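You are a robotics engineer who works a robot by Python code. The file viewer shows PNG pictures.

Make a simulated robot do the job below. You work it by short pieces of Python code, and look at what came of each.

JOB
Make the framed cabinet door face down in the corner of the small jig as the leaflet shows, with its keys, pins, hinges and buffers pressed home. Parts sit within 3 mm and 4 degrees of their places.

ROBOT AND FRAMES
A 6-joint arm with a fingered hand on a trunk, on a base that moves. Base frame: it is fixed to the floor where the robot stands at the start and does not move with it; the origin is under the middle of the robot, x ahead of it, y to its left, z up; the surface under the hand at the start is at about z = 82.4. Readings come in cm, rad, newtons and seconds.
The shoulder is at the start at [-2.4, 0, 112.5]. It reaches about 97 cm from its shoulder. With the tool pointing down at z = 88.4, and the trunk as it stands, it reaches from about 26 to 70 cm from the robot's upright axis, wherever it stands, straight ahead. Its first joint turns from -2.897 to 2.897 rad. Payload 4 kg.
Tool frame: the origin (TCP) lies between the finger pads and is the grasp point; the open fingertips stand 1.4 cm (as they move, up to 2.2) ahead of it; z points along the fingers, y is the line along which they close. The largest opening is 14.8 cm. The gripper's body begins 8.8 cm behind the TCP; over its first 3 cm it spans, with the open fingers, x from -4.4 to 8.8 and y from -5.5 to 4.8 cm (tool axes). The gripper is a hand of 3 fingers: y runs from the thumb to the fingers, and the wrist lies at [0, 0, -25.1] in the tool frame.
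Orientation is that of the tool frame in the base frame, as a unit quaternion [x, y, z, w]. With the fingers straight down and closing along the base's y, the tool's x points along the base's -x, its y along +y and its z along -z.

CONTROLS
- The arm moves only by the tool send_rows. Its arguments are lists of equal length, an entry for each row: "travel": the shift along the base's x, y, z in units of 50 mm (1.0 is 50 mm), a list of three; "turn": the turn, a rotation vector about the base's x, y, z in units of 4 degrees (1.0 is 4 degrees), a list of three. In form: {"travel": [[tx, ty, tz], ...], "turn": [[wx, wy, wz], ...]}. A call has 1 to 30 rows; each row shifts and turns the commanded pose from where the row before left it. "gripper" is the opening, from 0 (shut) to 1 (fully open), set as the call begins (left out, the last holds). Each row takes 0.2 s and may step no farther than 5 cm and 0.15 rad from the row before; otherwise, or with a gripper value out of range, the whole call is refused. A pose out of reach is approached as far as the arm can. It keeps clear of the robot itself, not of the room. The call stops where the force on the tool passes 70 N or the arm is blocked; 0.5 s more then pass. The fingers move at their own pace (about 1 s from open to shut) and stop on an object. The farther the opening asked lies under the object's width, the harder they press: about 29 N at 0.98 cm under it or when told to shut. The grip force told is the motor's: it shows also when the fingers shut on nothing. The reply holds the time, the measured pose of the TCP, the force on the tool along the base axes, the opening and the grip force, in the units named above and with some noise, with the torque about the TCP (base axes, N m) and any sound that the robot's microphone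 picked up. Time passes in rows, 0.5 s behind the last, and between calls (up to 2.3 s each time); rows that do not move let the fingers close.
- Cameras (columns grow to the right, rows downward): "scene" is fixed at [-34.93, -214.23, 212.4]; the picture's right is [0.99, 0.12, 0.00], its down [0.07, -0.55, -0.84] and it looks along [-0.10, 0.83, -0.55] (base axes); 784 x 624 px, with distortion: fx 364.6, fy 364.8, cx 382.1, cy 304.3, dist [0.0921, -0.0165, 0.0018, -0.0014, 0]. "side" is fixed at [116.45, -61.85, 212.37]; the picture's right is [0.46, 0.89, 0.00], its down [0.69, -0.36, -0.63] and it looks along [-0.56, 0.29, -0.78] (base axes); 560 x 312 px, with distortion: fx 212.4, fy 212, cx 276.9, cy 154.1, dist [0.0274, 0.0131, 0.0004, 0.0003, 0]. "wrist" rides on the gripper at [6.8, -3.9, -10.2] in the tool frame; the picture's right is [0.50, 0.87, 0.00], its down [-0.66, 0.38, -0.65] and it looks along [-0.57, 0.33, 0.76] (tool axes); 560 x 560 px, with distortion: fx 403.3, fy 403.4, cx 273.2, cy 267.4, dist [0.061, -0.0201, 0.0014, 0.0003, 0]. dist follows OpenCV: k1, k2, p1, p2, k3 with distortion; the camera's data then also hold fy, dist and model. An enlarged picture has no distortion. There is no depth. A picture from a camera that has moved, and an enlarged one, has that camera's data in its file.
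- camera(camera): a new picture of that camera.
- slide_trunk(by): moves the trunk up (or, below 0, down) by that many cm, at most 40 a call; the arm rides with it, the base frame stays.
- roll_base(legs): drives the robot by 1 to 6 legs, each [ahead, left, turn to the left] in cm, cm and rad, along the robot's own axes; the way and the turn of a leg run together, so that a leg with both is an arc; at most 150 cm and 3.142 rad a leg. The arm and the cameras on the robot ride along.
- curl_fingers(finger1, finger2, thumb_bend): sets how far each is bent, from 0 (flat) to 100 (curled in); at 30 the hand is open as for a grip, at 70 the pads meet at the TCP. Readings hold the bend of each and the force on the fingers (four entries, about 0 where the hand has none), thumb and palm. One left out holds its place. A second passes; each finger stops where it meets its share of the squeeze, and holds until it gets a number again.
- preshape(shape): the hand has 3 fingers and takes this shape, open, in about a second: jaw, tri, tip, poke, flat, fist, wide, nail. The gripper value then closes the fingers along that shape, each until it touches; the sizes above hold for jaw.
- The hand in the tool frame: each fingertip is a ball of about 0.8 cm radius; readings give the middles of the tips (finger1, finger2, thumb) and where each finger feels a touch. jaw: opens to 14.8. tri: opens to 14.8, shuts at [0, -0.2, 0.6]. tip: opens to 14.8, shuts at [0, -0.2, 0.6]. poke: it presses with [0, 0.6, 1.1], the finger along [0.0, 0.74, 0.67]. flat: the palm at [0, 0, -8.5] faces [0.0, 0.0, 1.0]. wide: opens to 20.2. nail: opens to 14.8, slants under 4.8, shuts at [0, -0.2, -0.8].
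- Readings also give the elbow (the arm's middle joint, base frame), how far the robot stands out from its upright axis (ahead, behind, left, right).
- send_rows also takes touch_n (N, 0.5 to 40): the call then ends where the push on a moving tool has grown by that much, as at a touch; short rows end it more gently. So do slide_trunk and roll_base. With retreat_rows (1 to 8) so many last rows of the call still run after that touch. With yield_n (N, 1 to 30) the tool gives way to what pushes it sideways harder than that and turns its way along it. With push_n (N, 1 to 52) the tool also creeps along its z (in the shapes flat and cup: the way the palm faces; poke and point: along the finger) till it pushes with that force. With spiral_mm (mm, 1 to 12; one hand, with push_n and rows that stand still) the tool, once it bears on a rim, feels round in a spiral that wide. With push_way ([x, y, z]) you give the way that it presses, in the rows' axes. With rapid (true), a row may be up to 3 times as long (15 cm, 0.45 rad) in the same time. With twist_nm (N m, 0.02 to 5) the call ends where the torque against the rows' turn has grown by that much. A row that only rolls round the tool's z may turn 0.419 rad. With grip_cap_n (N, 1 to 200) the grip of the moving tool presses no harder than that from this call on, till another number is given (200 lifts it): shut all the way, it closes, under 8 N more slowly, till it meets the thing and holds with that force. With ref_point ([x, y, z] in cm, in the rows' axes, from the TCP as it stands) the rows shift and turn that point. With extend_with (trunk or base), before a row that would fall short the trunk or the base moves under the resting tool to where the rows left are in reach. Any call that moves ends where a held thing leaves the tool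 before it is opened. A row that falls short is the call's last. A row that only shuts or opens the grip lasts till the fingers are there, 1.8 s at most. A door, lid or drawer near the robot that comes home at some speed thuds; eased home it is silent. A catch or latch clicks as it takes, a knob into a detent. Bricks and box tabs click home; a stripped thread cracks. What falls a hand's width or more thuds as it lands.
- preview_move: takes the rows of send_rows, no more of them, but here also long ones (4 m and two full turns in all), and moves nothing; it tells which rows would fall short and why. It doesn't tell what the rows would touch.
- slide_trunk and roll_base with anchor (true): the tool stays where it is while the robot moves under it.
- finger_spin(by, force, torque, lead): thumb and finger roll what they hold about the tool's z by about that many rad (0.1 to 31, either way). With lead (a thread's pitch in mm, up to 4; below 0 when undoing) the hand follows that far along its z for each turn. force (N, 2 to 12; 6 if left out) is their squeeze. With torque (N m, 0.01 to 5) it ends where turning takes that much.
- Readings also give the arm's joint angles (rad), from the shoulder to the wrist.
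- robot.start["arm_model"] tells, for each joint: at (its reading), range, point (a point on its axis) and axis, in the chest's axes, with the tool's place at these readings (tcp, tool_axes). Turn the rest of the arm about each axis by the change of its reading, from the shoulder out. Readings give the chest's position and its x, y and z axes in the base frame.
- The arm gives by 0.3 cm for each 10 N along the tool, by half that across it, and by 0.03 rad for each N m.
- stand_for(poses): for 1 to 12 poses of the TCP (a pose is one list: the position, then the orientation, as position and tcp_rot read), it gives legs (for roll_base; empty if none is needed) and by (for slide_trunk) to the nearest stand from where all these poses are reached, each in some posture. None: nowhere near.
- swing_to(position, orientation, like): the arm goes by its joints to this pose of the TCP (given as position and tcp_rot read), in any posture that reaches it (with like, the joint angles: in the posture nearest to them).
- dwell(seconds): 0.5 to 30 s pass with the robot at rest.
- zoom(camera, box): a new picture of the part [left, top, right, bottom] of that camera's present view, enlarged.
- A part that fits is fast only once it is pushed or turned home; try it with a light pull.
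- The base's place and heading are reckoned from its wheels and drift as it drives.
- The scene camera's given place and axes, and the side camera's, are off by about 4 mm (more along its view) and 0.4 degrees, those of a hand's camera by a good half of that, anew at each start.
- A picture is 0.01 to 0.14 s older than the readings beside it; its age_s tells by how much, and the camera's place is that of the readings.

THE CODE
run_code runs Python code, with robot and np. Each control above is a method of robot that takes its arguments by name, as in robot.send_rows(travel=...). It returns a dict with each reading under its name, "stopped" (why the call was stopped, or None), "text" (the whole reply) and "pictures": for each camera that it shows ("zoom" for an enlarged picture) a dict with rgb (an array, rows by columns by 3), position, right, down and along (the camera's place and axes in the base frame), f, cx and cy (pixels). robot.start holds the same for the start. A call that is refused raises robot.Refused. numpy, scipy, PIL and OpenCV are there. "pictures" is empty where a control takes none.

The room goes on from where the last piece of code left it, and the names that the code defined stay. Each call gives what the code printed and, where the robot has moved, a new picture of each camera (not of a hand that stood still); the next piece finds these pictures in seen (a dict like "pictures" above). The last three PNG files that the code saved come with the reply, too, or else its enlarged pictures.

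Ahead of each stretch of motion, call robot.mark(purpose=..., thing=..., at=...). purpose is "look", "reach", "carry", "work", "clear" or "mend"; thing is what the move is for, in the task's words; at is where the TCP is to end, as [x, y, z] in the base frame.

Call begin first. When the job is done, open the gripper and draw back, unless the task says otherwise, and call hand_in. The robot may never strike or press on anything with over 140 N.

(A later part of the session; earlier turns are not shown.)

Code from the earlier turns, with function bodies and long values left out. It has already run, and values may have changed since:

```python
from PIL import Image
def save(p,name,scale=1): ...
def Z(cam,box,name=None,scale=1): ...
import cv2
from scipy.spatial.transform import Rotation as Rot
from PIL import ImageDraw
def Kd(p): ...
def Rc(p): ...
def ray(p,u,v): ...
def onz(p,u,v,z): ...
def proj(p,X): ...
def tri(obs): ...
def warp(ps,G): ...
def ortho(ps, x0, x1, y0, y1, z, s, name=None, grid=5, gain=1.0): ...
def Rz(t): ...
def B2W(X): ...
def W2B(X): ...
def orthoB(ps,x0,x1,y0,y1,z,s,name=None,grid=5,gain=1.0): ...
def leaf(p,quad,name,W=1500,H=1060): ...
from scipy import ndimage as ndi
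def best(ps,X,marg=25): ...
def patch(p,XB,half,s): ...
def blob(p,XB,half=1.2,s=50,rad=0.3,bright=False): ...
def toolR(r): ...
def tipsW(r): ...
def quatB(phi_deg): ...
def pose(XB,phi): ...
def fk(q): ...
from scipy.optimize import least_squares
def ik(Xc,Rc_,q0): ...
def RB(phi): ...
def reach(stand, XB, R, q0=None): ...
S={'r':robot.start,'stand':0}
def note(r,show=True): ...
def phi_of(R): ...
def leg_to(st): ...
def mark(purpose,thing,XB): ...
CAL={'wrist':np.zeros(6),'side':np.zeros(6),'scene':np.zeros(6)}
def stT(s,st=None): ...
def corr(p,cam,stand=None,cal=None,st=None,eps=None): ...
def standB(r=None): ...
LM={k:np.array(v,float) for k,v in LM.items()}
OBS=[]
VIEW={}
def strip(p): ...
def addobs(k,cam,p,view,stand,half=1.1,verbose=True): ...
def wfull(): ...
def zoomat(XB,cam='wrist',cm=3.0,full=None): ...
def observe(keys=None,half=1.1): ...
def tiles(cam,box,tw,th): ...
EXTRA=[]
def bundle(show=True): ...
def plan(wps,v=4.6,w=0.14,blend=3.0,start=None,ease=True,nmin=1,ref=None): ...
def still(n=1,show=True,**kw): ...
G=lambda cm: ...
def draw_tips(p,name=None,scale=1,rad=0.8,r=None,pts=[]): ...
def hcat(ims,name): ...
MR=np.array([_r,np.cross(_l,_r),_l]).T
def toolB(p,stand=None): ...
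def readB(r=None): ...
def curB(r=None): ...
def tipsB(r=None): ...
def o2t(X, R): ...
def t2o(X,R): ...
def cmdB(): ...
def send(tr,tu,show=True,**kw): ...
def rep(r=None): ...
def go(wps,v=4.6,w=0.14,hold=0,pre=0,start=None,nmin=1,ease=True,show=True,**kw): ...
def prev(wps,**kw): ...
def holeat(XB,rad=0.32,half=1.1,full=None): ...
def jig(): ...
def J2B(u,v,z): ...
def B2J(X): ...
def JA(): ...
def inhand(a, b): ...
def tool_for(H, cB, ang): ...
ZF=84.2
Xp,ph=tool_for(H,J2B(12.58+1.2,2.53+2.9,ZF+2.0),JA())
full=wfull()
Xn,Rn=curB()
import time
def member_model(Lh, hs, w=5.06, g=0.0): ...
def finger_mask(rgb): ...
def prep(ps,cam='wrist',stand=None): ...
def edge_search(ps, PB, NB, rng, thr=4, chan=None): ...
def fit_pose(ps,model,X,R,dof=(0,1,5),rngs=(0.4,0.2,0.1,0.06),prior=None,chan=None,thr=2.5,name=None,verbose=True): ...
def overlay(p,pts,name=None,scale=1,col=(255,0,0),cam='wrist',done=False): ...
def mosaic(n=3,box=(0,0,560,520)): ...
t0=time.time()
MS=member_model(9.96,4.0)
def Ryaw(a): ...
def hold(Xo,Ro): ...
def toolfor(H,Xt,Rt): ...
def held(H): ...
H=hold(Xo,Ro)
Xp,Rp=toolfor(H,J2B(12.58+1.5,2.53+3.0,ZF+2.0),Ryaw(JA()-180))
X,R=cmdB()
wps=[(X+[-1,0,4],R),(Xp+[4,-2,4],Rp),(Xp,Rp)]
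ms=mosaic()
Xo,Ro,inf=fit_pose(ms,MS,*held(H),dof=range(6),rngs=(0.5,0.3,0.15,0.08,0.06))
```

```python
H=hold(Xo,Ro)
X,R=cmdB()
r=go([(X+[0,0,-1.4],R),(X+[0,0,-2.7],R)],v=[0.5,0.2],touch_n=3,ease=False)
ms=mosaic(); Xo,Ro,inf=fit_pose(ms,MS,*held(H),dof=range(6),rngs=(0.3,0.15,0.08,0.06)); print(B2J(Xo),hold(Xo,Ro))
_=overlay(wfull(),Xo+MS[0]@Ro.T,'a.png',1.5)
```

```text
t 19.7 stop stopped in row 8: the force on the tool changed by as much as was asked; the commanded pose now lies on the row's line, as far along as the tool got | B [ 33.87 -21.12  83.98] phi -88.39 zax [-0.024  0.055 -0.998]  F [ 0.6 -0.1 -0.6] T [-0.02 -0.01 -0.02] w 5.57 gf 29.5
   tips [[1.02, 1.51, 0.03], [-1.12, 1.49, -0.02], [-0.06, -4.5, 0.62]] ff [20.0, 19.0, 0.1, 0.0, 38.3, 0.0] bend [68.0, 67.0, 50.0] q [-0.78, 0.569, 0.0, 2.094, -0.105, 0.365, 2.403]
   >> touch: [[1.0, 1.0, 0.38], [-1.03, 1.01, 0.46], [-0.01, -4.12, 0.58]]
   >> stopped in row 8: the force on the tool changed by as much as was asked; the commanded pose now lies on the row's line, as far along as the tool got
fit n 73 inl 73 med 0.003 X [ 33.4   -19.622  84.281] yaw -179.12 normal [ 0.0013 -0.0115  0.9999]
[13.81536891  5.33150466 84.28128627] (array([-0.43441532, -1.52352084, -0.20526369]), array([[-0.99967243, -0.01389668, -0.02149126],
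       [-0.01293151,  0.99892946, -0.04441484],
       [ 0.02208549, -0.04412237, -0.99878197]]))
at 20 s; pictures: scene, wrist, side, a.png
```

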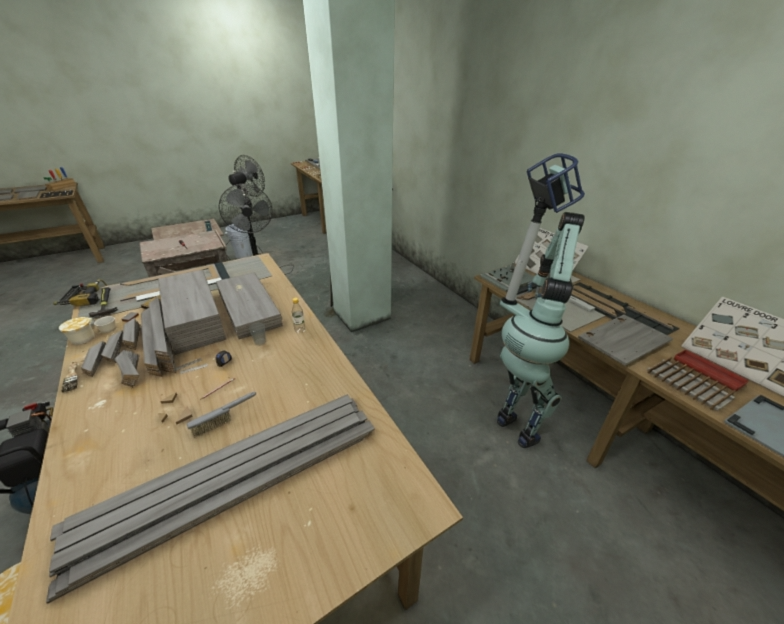

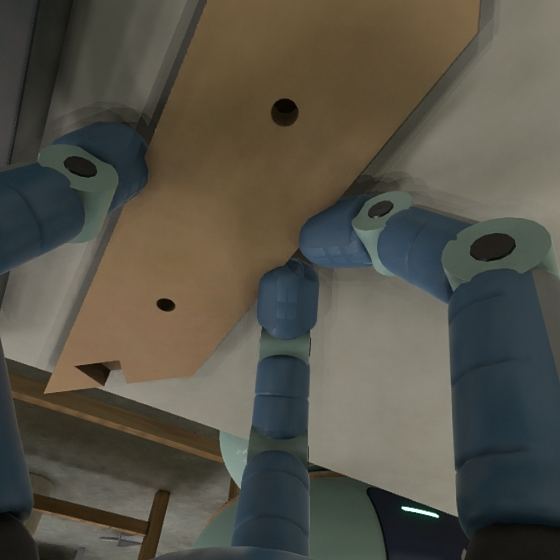

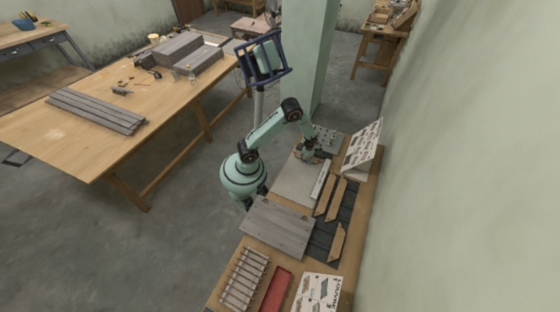

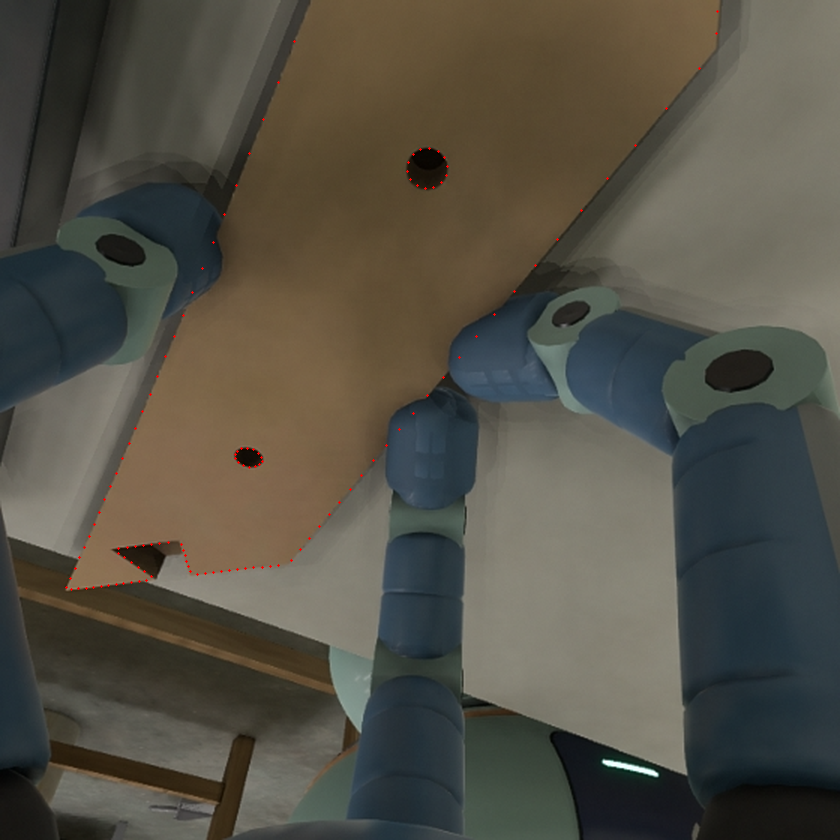

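```python
X,R=cmdB(); XS1=Xo.copy()
mark('work','short frame rail',J2B(12.6,3.2,85.6))
r=go([(X+[0,0,2.6],RB(-88))],v=1.1,gripper=G(8.0),ease=False,show=False)
Xt=J2B(13.8,5.33+0.7,86.4)
r=go([(Xt,30+JA())],gripper=G(2.0),w=0.145)
observe(['f1','f2','L1a','L2a','L1b','L2b']); bundle()
ms=mosaic(); Xo,Ro,inf=fit_pose(ms,MS,XS1,Ryaw(-179.2),dof=range(6),rngs=(0.5,0.3,0.15,0.08,0.06)); print(B2J(Xo))
_=overlay(wfull(),np.r_[Xo+MS[0]@Ro.T,[J2B(0,v,LM['f1'][2]) for v in np.arange(0,30,1.)],[J2B(u,0,LM['f1'][2]) for u in np.arange(0,25,1.)]],'a.png',2)
```

```text
t 24.4 stop None | B [ 33.24 -20.44  86.42] phi 30.19 zax [ 0.002  0.001 -1.   ]  err [-0.18 -0.12  0.02] [ 1.3 -2.4 -3.3] F [-0.   1.   0.1] T [-0.02  0.    0.03] w 1.88 gf 0.1
   tips [[1.52, 0.9, 0.57], [-1.57, 0.99, 0.62], [0.07, -1.75, 0.62]] ff [0.0, 0.0, 0.0, 0.0, 0.0, 0.0] bend [65.0, 65.0, 65.0] q [-0.84, 0.525, 0.0, 2.073, -0.227, 0.463, 0.503]
seen {'f2': [0.1, -0.11], 'L1b': [0.11, -0.09]}
rms 0.31 bad []
wrist cal [ 2.405e-01  3.180e-01  3.435e-01  7.000e-04  2.000e-04 -2.400e-03] sd [0.0624 0.1644 0.1881 0.0007 0.0009 0.001 ]
stand [ 0.275  -0.0233 -0.0023]
last view eps [-0.0066 -0.0007 -0.019   0.0001  0.0001 -0.0001]
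fit n 53 inl 53 med 0.003 X [ 33.604 -19.866  84.273] yaw -177.60 normal [-2.1e-03  3.0e-04  1.0e+00]
[13.61498954  5.57522806 84.273374  ]
at 24 s; pictures: scene, wrist, side, a.png
```

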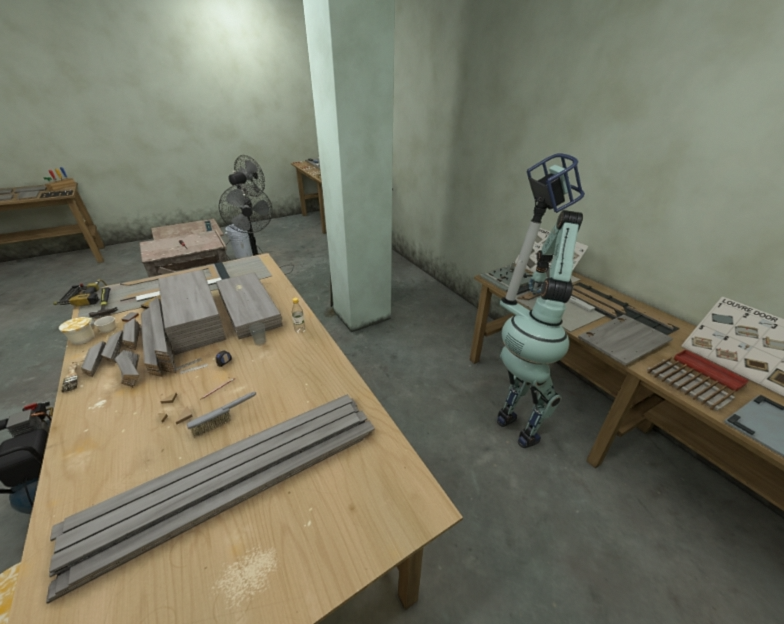

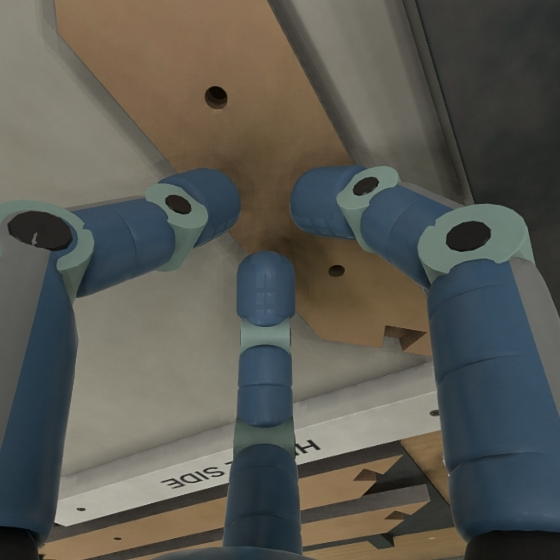

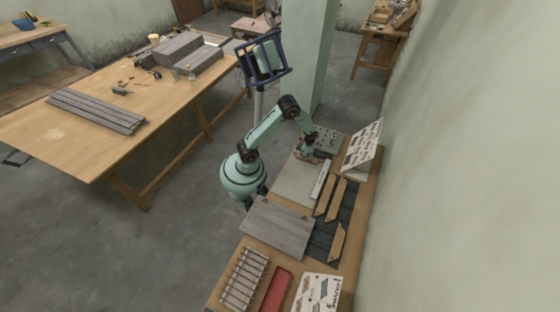

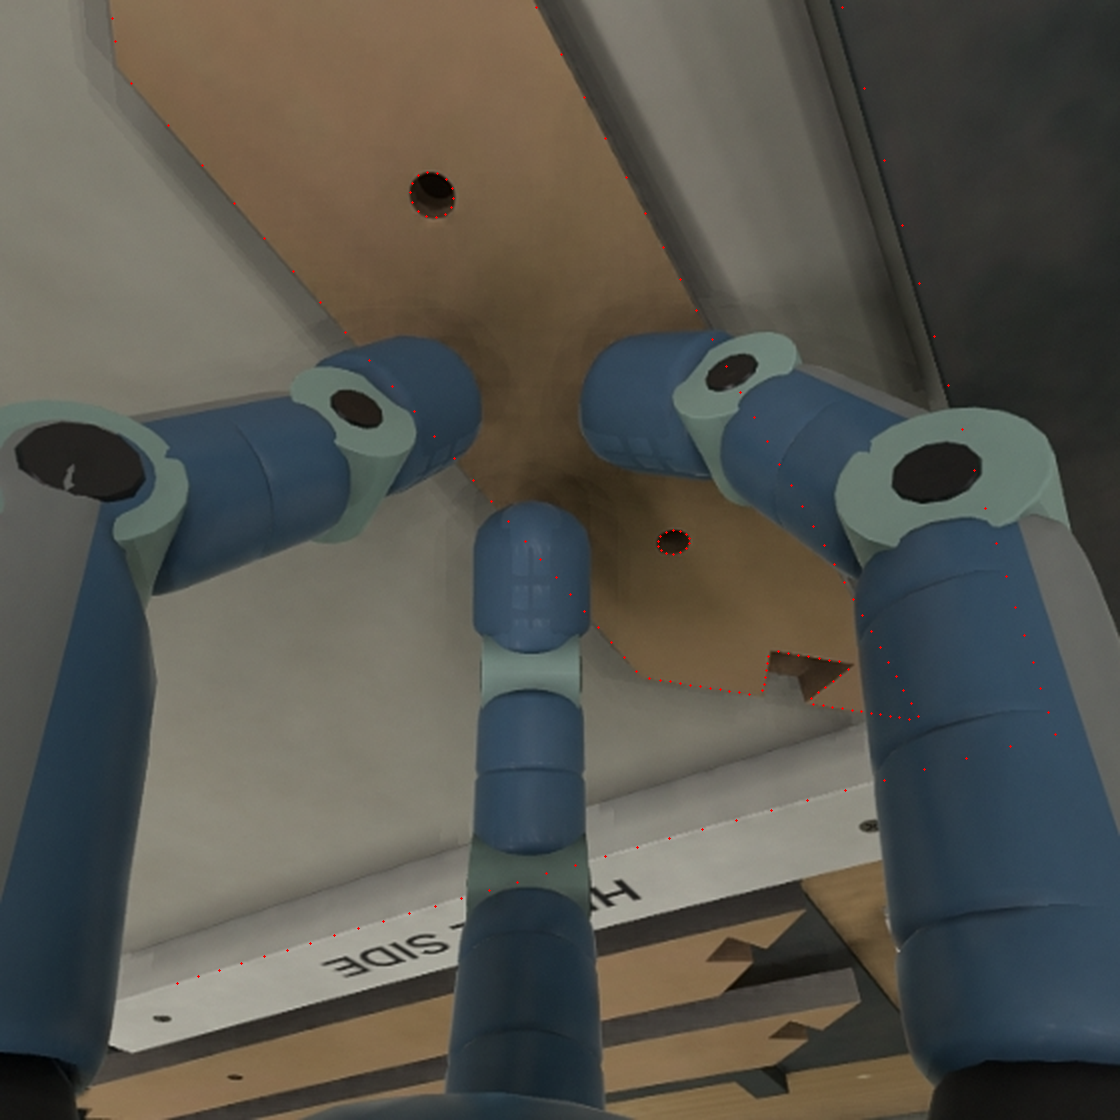

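```python
def profile(ps,fn,a,b,n=200):
    # fn(t, s): point for offset t and along-position s -> mean grey profile over t
    ts=np.linspace(a,b,n); G=B2W(np.array([[fn(t,s) for t in ts] for s in np.linspace(0,1,30)]))
    im=warp(ps,G).astype(float); return ts,im
ZP=84.27-1.2; zf=LM['f1'][2]; print(zf,jig())
import itertools
def edges1d(ts,im,k=4):
    g=np.median(im.mean(2),0); d=np.abs(np.gradient(ndi.gaussian_filter1d(g,1.5))); i=[j for j in range(1,len(d)-1) if d[j]>d[j-1] and d[j]>=d[j+1]]; i=sorted(i,key=lambda j:-d[j])[:k]
    return [(round(float(ts[j]),3),round(float(d[j]),1)) for j in sorted(i)]
for z in (zf,ZP):
    print('z',z)
    for u0,u1 in ((17,20),(13,16)):
        print(' black',u0,edges1d(*profile(ms,lambda t,s:J2B(u0+s*(u1-u0),t,z),-0.8,0.8)))
    for v0,v1 in ((5,10),(16,24)):
        print(' white',v0,edges1d(*profile(ms,lambda t,s:J2B(t,v0+s*(v1-v0),z),-0.8,0.8)))
_=orthoB(ms,24,54,-32,-10,zf,40,'a.png',grid=1,gain=1.5)
```

```text
84.82575964689512 (array([ 47.18257536, -14.20375717,  84.82575965]), np.float64(0.006394090096311089))
z 84.82575964689512
 black 17 []
 black 13 [(0.052, 3.6), (0.101, 9.8), (0.374, 3.8), (0.519, 3.6)]
 white 5 [(-0.068, 1.2), (-0.004, 0.8), (0.092, 4.0), (0.149, 0.6)]
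 white 16 [(-0.092, 1.5), (-0.028, 1.6), (0.076, 3.3), (0.149, 0.4)]
z 83.07
 black 17 []
 black 13 [(-0.277, 3.3), (-0.213, 10.2), (0.092, 4.2), (0.261, 3.7)]
 white 5 [(-0.06, 5.4), (-0.012, 2.0), (0.06, 1.1), (0.125, 0.9)]
 white 16 [(-0.076, 5.6), (-0.02, 3.0), (0.06, 0.7), (0.125, 0.7)]
at 24 s; pictures: a.png
```

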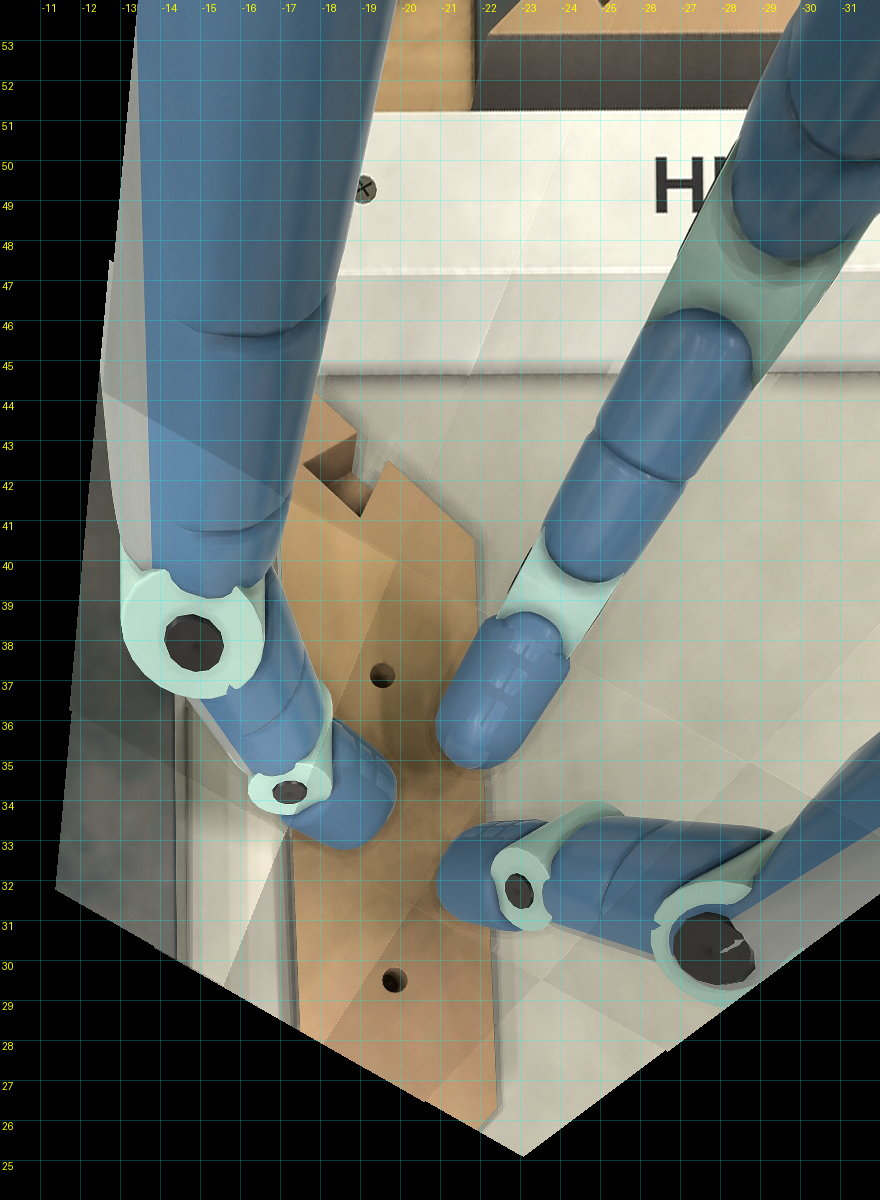

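```python
def jig():
    d=LM['f1']-LM['f2']; a=np.arctan2(d[1],d[0])-np.pi/2
    return LM['f1']+Rz(a)@np.array([-2.0,4.71,0]),a
def yaw_of(R): return np.degrees(np.arctan2(R[1,0],R[0,0]))
def wrap(a): return (a+180)%360-180
def down(dz,v=0.2,touch=3,**kw):
    X,R=cmdB(); return go([(X+[0,0,-dz],R)],v=v,touch_n=touch,ease=False,**kw)
r=down(1.4,v=0.25)
X,R=cmdB(); print(B2J(X))
d=J2B(12.58,2.53-0.15,Xo[2])-Xo; da=wrap(JA()-180-yaw_of(Ro)); print(d,da)
Rd=Ryaw(da); Xn=Xo+d+Rd@(X-Xo)
r=go([(Xn,Rd@R)],v=0.45,push_n=5,pre=1,hold=1)
ms=mosaic(); Xo,Ro,inf=fit_pose(ms,MS,J2B(12.58,2.6,84.27),Ryaw(JA()-180),dof=(0,1,2,5),rngs=(0.5,0.3,0.15,0.08,0.06)); print(B2J(Xo),wrap(yaw_of(Ro)-JA()+180))
_=overlay(wfull(),np.r_[Xo+MS[0]@Ro.T,[J2B(0,v,LM['f1'][2]) for v in np.arange(0,30,1.)],[J2B(u,0,LM['f1'][2]) for u in np.arange(0,25,1.)]],'a.png',2)
```

```text
t 26.2 stop stopped in row 6: the force on the tool changed by as much as was asked; the commanded pose now lies on the row's line, as far along as the tool got | B [ 33.31 -20.28  85.38] phi 29.97 zax [ 0.002  0.001 -1.   ]  F [0.7 1.5 1.2] T [-0.02  0.02  0.01] w 1.92 gf 0.1
   tips [[1.52, 0.9, 0.57], [-1.57, 0.99, 0.62], [0.07, -1.75, 0.62]] ff [0.0, 0.7, 0.1, 0.0, 0.0, 0.1] bend [65.0, 65.0, 65.0] q [-0.838, 0.548, 0.0, 2.072, -0.237, 0.442, 0.513]
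   >> touch: [-, [-1.49, 0.81, 1.51], -]
   >> stopped in row 6: the force on the tool changed by as much as was asked; the commanded pose now lies on the row's line, as far along as the tool got
[13.90919374  5.90091344 85.38413498]
[1.01511341 3.11178235 0.        ] -2.0361618670470705
t 28.9 stop None | B [ 34.21 -17.14  85.48] phi 28.38 zax [ 0.001 -0.003 -1.   ]  F [0.6 1.  3.9] T [-0.02  0.02 -0.01] w 1.89 gf 0.0
   tips [[1.52, 0.9, 0.57], [-1.43, 0.75, 0.52], [-0.04, -1.62, 0.44]] ff [0.0, 1.1, 0.1, 0.0, 2.4, 0.0] bend [65.0, 66.0, 65.0] q [-0.869, 0.599, 0.0, 1.965, -0.218, 0.504, 0.552]
   >> touch: [-, [-1.18, 0.83, 1.38], [0.1, -1.84, 1.39]]
fit n 16 inl 16 med 0.004 X [ 34.06  -16.742  84.808] yaw -179.45 normal [0. 0. 1.]
[13.13822543  2.36454797 84.80849626] 0.18050444487377604
at 29 s; pictures: scene, wrist, side, a.png
```

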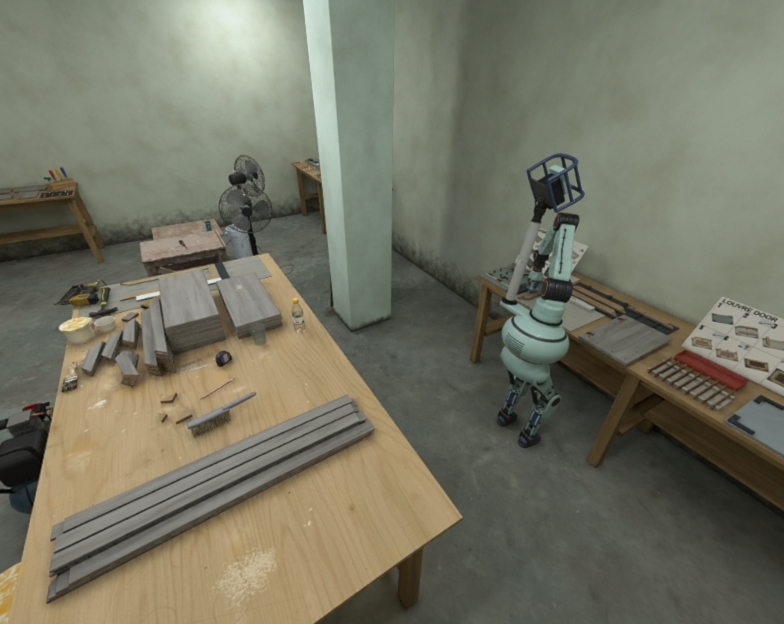

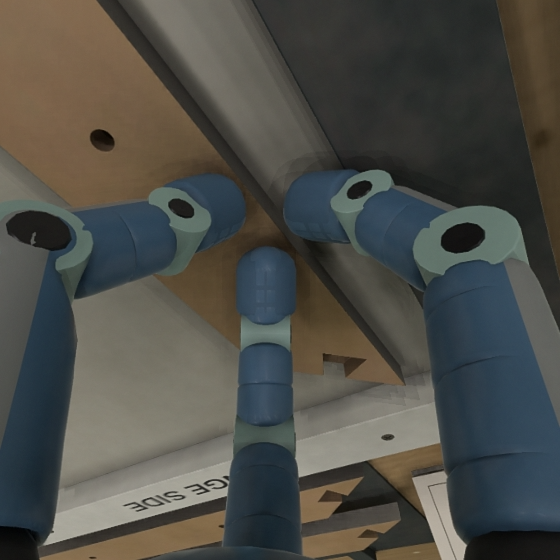

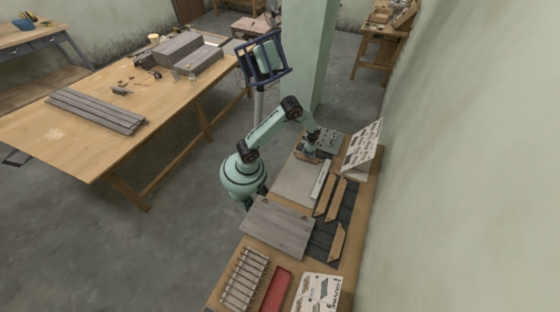

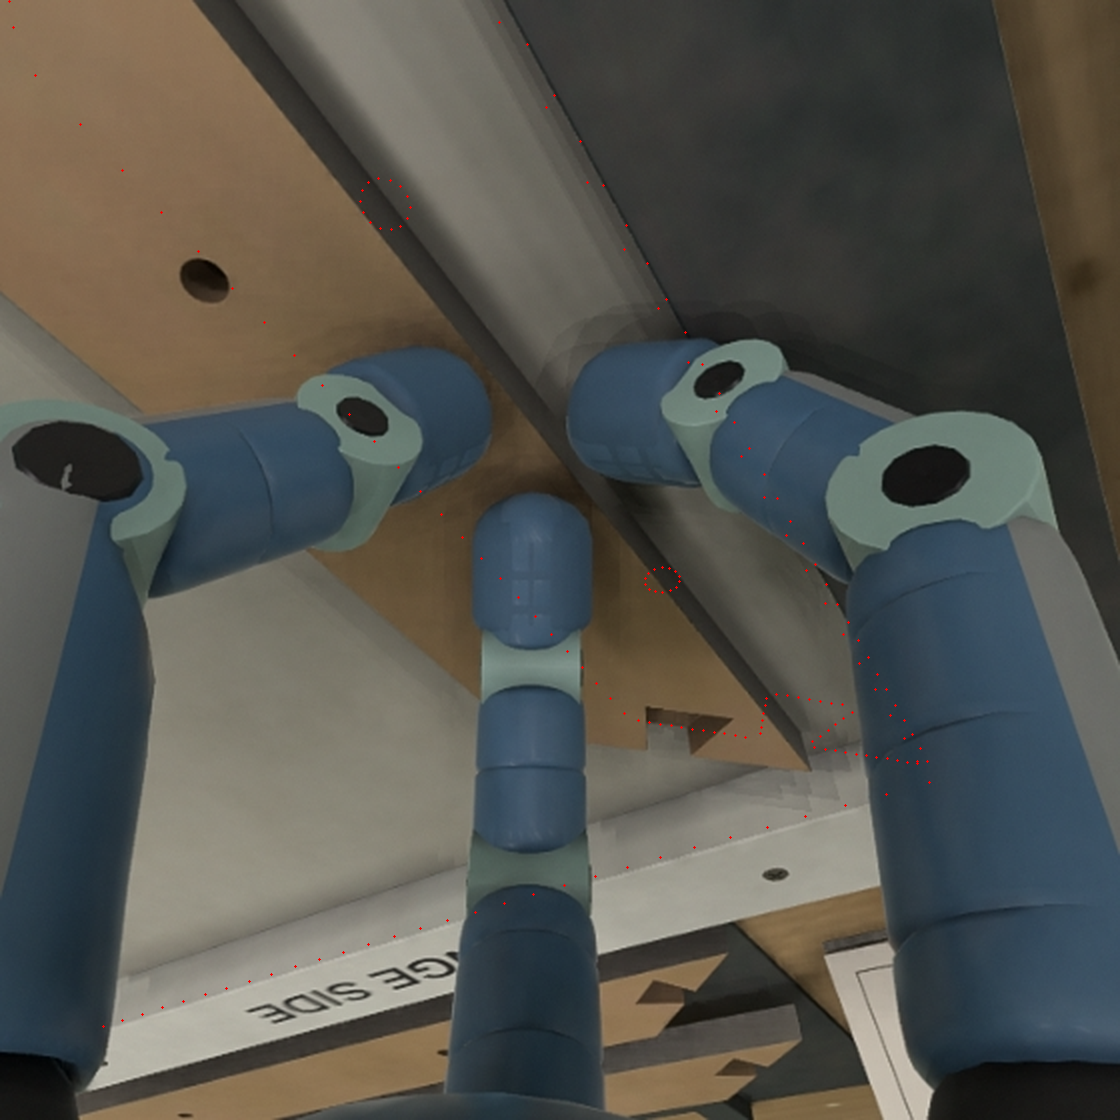

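```python
tz=MR[2]; z0=CAL['wrist'][:3]@tz; print(z0)
TZ=[z0+0.25]
EXTRA[:]=[lambda c:(c[:3]@tz-TZ[0])/0.01]
observe(['f1','f2','L1a','L2a','L1b','L2b']); bundle(); print(LM['f1'],LM['L2a'])
ZF=84.27-0.25
def search_pose(ps,model,X,R,dxs,dys,das):
    best_=None
    for dx in dxs:
        for dy in dys:
            for da in das:
                Rn=Ryaw(da)@R; E=edge_search(ps,X+[dx,dy,0]+model[0]@Rn.T,model[1]@Rn.T,0.25,2.5); sc=sum(np.exp(-(e[2]/0.12)**2) for e in E if e is not None)
                if best_ is None or sc>best_[0]: best_=(sc,X+[dx,dy,0],Rn)
    return best_
ms=prep(ms)[:0] or mosaic()
full=corr(wfull(),'wrist')
h=W2B(onz(full,102,140,ZF)); tip=W2B(onz(full,404.5,385,ZF)); print(B2J(h),B2J(tip))
d=tip-h; a=np.degrees(np.arctan2(d[1],d[0])-np.arctan2(2.53,16.49))
Xo,Ro,inf=fit_pose(ms,MS,h+Ryaw(a)@[4,0,0],Ryaw(a-180),dof=(0,1,2,5),rngs=(0.3,0.15,0.08,0.06)); print(B2J(Xo),wrap(yaw_of(Ro)-JA()+180))
_=overlay(wfull(),Xo+MS[0]@Ro.T,'a.png',1.5)
```

```text
0.051862490633892165
seen {'f1': [0.4, -0.02], 'L2a': [-0.83, 0.87], 'L1b': [0.5, -0.47]}
rms 4.49 bad [('w7', 'L2a', 59.2)]
wrist cal [ 2.775e-01  1.920e-01  5.646e-01 -2.000e-04 -3.000e-04 -8.000e-04] sd [0.0611 0.0345 0.0303 0.0007 0.0009 0.001 ]
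stand [ 0.2712 -0.058  -0.0028]
last view eps [ 0.0158 -0.0528 -0.1346  0.0021 -0.001  -0.0007]
[ 49.2692013  -19.02238626  84.66529947] [ 64.01446968 -35.61755564  84.3875865 ]
[17.56998568  5.48857097 84.02      ] [ 0.94963263  2.4208317  84.02      ]
fit n 59 inl 57 med 0.003 X [ 33.698 -19.652  84.208] yaw -177.91 normal [0. 0. 1.]
[13.57373807  5.25967027 84.20758661] 1.7918804226938505
at 29 s; pictures: a.png
```

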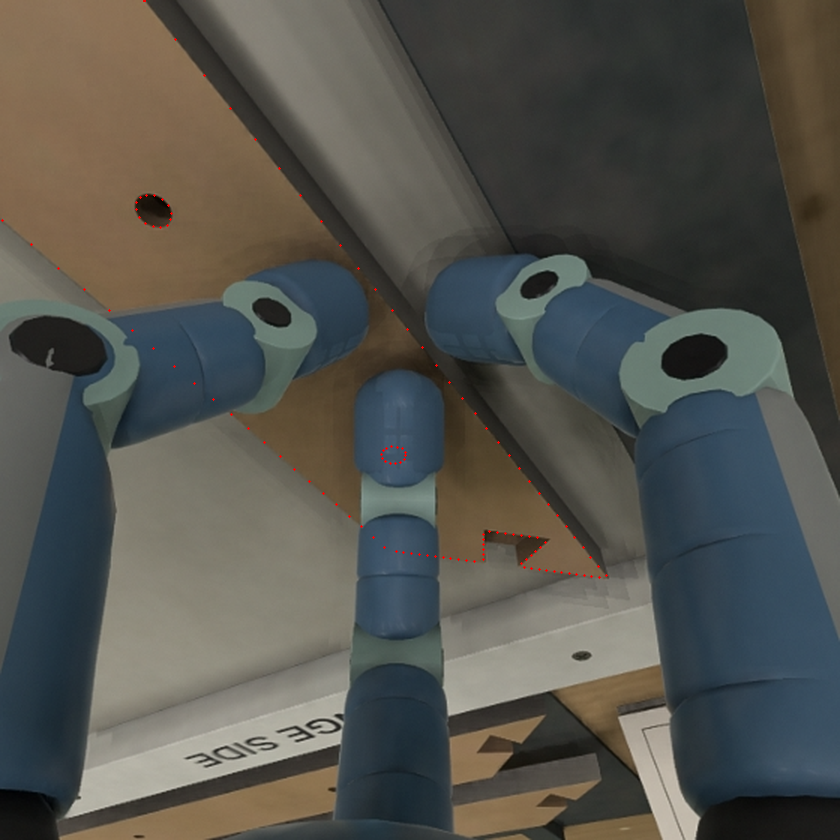

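```python
OBS[:]=[o for o in OBS if not(o['view']=='w7' and o['k']=='L2a')]
bundle(); print(LM['f1'],LM['L2a'])
for v in VIEW: print(v,VIEW[v].round(4),[o['k'] for o in OBS if o['view']==v])
print(readB()[0],curB()[0],S['r']['chest position'],S['r']['chest axes'],S['r']['robot x, y, heading'])
r=S['r'];t,R,_=fk(r['joint angles']); C=np.array(r['chest axes']).T
print((C@t+r['chest position']).round(2),r['position'])
print(wfull()['position'],ms[0]['age_s'],seen['wrist']['position'])
```

```text
rms 0.31 bad []
wrist cal [ 0.2882  0.1742  0.5492  0.0008 -0.0008 -0.0015] sd [0.0587 0.0333 0.0293 0.0007 0.0009 0.0009]
stand [ 0.2797 -0.0737 -0.002 ]
last view eps [-1.600e-02 -3.790e-02 -1.143e-01 -1.000e-04  6.000e-04 -2.000e-04]
[ 49.26341273 -18.99260661  84.60609674] [ 63.97415177 -35.63555634  84.38601116]
w1 [-0.0032  0.0075  0.0735  0.0006  0.     -0.0007] ['f2', 'L1a', 'L1b', 'L2a', 'L2b', 'S1a', 'S1b', 'S2a', 'S2b', 'P0', 'P1', 'P2', 'P3', 'P10', 'P11']
wrist0 [-0.0015  0.0001 -0.0767 -0.0002  0.0012  0.0001] ['f1', 'f2', 'L1a', 'L1b', 'L2a', 'L2b', 'S1a', 'S1b', 'S2a', 'S2b', 'P0', 'P3', 'P10', 'P11']
w2 [ 0.0044 -0.0027  0.0194 -0.0002 -0.0001  0.0007] []
w3 [ 0.0103 -0.0526  0.0621 -0.0006 -0.0004  0.0003] ['S1b', 'S2a', 'S2b']
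w4 [ 0.0021  0.05    0.0182 -0.0003 -0.0002  0.0001] ['S1a', 'S1b', 'S2a']
w6 [ 0.0065  0.0295 -0.0029  0.0001 -0.0001  0.0004] ['f2', 'L1b']
w7 [-1.600e-02 -3.790e-02 -1.143e-01 -1.000e-04  6.000e-04 -2.000e-04] ['f1', 'L1b']
[ 34.14435996 -17.32911147  85.42      ] [ 34.17320087 -17.18158534  85.47861359] [31.79, -41.17, 112.9] [[0.7985, 0.5873, -0.1321], [-0.5925, 0.8056, 0.0001], [0.1065, 0.0782, 0.9912]] [36.23, -38.38, 0.631]
[37.39  6.72 85.37] [37.42, 6.62, 85.42]
[29.51  6.05 95.66] 0.123 [29.51  6.05 95.66]
at 29 s; pictures: none, as the robot has not moved
```

```python
import inspect
def curB(r=None):
    if r is not None: return readB(r)
    X,R=toolB(wfull()); X2,_=readB()
    return X,R
def avgB():
    X,R=toolB(wfull()); X2,_=readB(); return (X+X2)/2,R
def cmdB(): return avgB() if S['cmd'] is None else o2t(*S['cmd'])
src_sig=0.06
ZP=ZF-1.2
X,R=cmdB()
mark('mend','short frame rail',J2B(12.55,9.3,ZP+1.7))
A=J2B(13.75,12.8,87.0); Bp=J2B(13.75,12.8,ZP+1.7)
r=go([(X+[0,0,1.6],R),(A,90+JA()),(Bp,None)],v=[1.5,4,1.5],gripper=G(11.4))
ms=mosaic(); Xo,Ro,inf=fit_pose(ms,MS,Xo-[0,0,0.15],Ro,dof=(0,1,2,5),rngs=(0.4,0.2,0.1,0.06)); print(B2J(Xo),wrap(yaw_of(Ro)-JA()+180))
r=go([(J2B(12.45,9.0,ZP+1.7),None)],v=0.3,touch_n=4,ease=False)
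ms=mosaic(); 
full=corr(wfull(),'wrist')
Xo,Ro,inf=fit_pose(ms,MS,J2B(12.8,2.55,ZF),Ryaw(JA()-180),dof=(0,1,2,5),rngs=(0.6,0.4,0.2,0.1,0.06)); print(B2J(Xo),wrap(yaw_of(Ro)-JA()+180))
_=overlay(wfull(),np.r_[Xo+MS[0]@Ro.T,[J2B(0,v,LM['f1'][2]) for v in np.arange(0,30,1.)],[J2B(u,0,LM['f1'][2]) for u in np.arange(0,25,1.)]],'a.png',2)
```

```text
t 31.7 stop None | B [ 33.56 -27.33  84.51] phi 90.14 zax [-0.006  0.002 -1.   ]  err [ 0.01 -0.17 -0.01] [ 2.1  5.5 -2.7] F [-0.7 -0.3 -1. ] T [ 0.04  0.01 -0.04] w 11.54 gf 0.1
   tips [[5.65, 3.34, 0.63], [-5.64, 3.17, 0.64], [0.01, -6.4, 0.62]] ff [0.0, 0.0, 0.0, 0.0, 0.0, 0.0] bend [39.0, 39.0, 38.0] q [-0.703, 0.506, 0.0, 2.217, -0.253, 0.33, -0.644]
fit n 63 inl 63 med 0.001 X [ 33.589 -19.795  84.143] yaw -177.90 normal [0. 0. 1.]
[13.67825201  5.43257035 84.14262045] 1.8068404724581342
t 34.9 stop None | B [ 34.63 -23.46  84.59] phi 90.07 zax [-0.005  0.002 -1.   ]  err [-0.2  -0.11  0.07] [ 1.8  5.3 -3.9] F [ 0.2 -0.5  0.3] T [ 0.01 -0.02  0.04] w 11.52 gf 0.1
   tips [[5.63, 3.2, 0.6], [-5.64, 3.17, 0.64], [0.01, -6.4, 0.62]] ff [0.6, 0.1, 0.1, 0.1, 0.0, 0.0] bend [39.0, 39.0, 38.0] q [-0.756, 0.552, 0.0, 2.105, -0.225, 0.398, -0.623]
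   >> touch: [[5.76, 4.02, 0.51], -, -]
fit n 55 inl 55 med 0.001 X [ 33.847 -16.833  84.187] yaw 179.83 normal [0. 0. 1.]
[13.40557555  2.471454   84.18747748] -0.4584775009633404
at 35 s; pictures: scene, wrist, side, a.png
```

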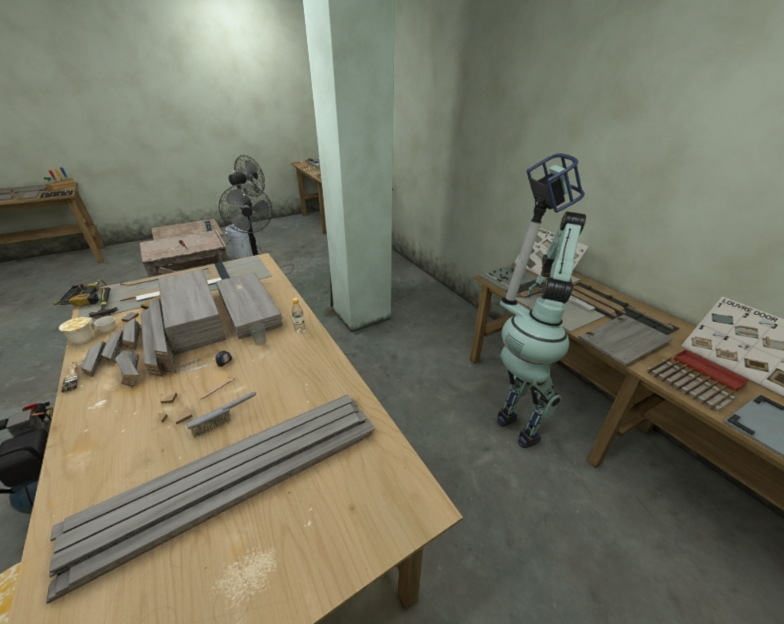

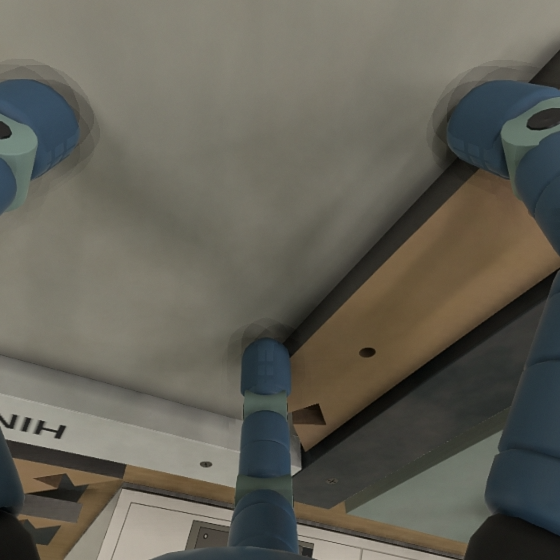

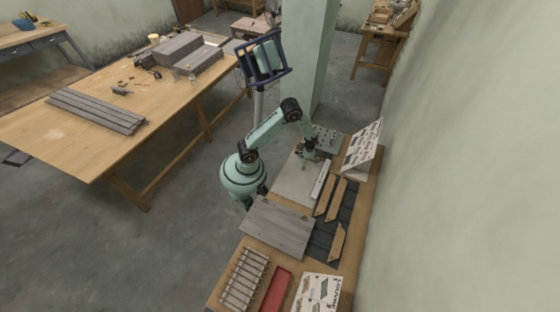

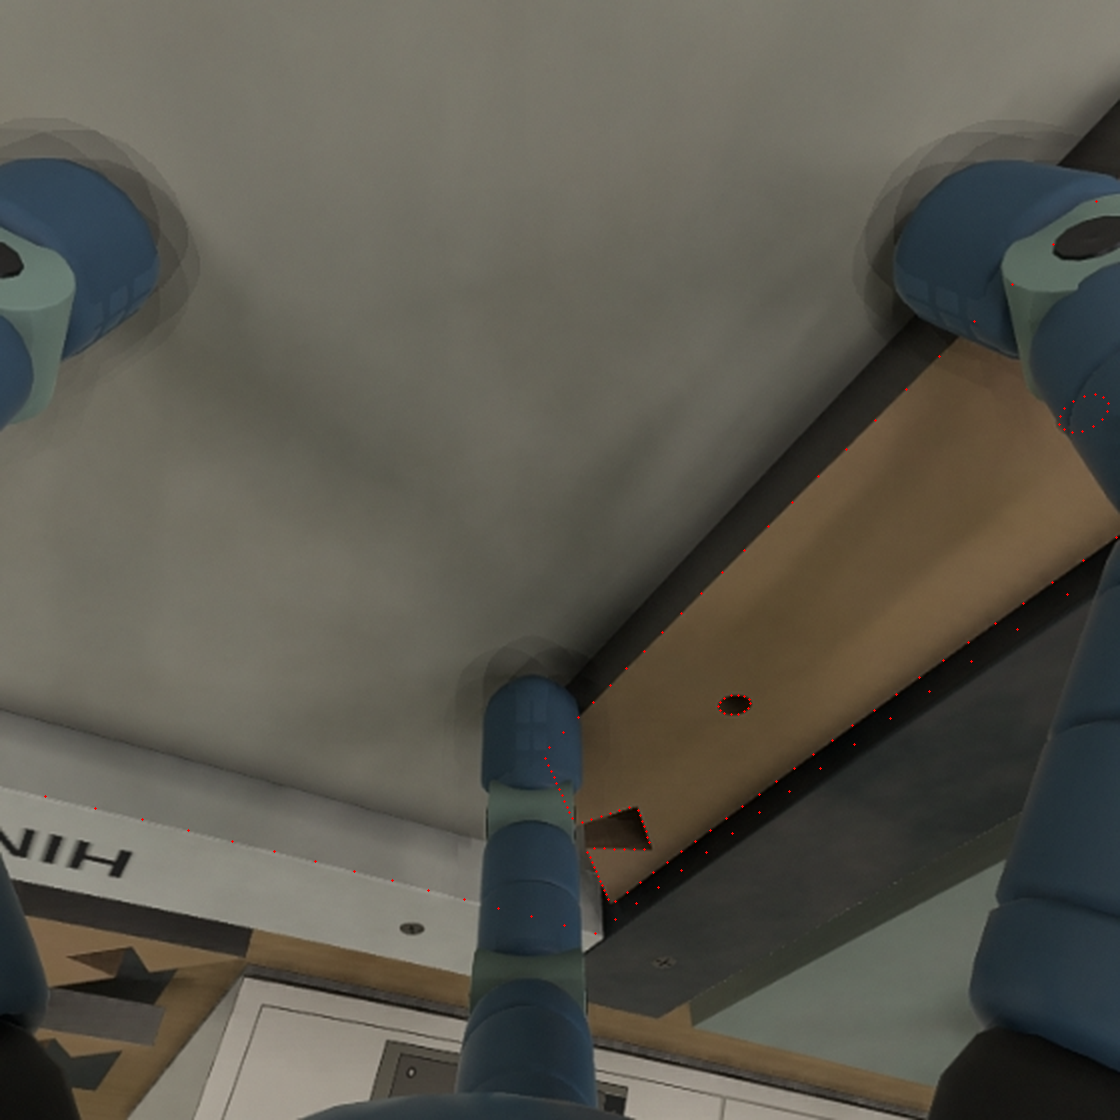

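```python
XS1=Xo.copy()
def tcp_for_tip(i,PJ,phi,z):
    t=np.array(S['r']['fingertips'][i],float); rr=np.mean([np.hypot(*q[:2]) for q in S['r']['fingertips']]); a=np.radians([30,150,-90][i]); t=np.array([rr*np.cos(a),rr*np.sin(a),0])
    return J2B(PJ[0],PJ[1],z)-RB(phi)@t
zt=ZP+1.75; ph=70+JA()
mark('work','short frame rail',tcp_for_tip(0,(21.6,4.7),ph,zt))
r=go([(tcp_for_tip(0,(20,6.7),ph+10,zt),ph+10),(tcp_for_tip(0,(23.2,6.2),ph,zt),ph),(tcp_for_tip(0,(23.2,4.7),ph,zt),ph),(tcp_for_tip(0,(21.9,4.7),ph,zt),ph)],v=[2,2,1,0.3],hold=1)
ms=mosaic()
Xo,Ro,inf=fit_pose(ms,MS,J2B(12.9,2.53,ZF+.1),Ryaw(JA()-180),dof=(0,1,2,5),rngs=(0.6,0.4,0.2,0.1,0.06)); print(B2J(Xo),wrap(yaw_of(Ro)-JA()+180))
dz=Xo[2]-ZF
h=holeat(LM['f1']+[0,0,dz]); print('f1',h and (h[0]-LM['f1']).round(3))
for z in (LM['f1'][2]+dz,ZP+dz):
    print('z',z)
    for u0,u1 in ((3,8),(8,13)): print(' black',u0,edges1d(*profile(ms,lambda t,s:J2B(u0+s*(u1-u0),t,z),-0.8,0.8)))
    for v0,v1 in ((3,7),(10,16)): print(' white',v0,edges1d(*profile(ms,lambda t,s:J2B(t,v0+s*(v1-v0),z),-0.8,0.8)))
_=overlay(wfull(),np.r_[Xo+MS[0]@Ro.T],'a.png',2)
```

```text
t 37.3 stop None | B [ 29.5  -24.12  84.4 ] phi 70.36 zax [-0.     0.004 -1.   ]  err [-0.04 -0.1  -0.17] [3.8 0.2 1.1] F [0. 0. 0.] T [-0.02  0.01  0.04] w 11.43 gf 0.0
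   tips [[5.63, 3.2, 0.6], [-5.64, 3.17, 0.64], [0.01, -6.4, 0.62]] ff [0.5, 0.0, 0.0, 0.0, 0.1, 0.0] bend [39.0, 39.0, 39.0] q [-0.838, 0.508, 0.0, 2.248, -0.325, 0.309, -0.096]
   >> touch: [[5.38, 3.88, 0.51], -, -]
fit n 58 inl 57 med 0.002 X [ 34.166 -16.79   84.061] yaw -179.69 normal [0. 0. 1.]
[13.08588851  2.43020391 84.06109469] 0.020610828200801734
f1 None
z 84.64719142203978
 black 3 [(-0.205, 4.4), (-0.149, 2.7), (0.519, 7.7), (0.599, 1.0)]
 black 8 [(-0.205, 3.2), (-0.149, 1.7), (0.519, 6.8), (0.655, 1.0)]
 white 3 [(-0.728, 6.0), (-0.374, 2.1), (-0.173, 5.3), (0.261, 3.3)]
 white 10 [(0.044, 1.5), (0.109, 0.9), (0.165, 0.9), (0.237, 3.8)]
z 82.86109468582224
 black 3 [(-0.768, 0.6), (-0.72, 0.3), (-0.655, 0.3), (-0.165, 0.4)]
 black 8 [(-0.768, 0.5), (-0.704, 0.5), (-0.623, 0.4), (-0.189, 0.3)]
 white 3 [(-0.583, 1.6), (-0.044, 3.8), (0.028, 1.1), (0.084, 0.9)]
 white 10 [(-0.43, 0.9), (-0.052, 5.2), (0.02, 2.7), (0.109, 0.9)]
at 37 s; pictures: scene, wrist, side, a.png
```

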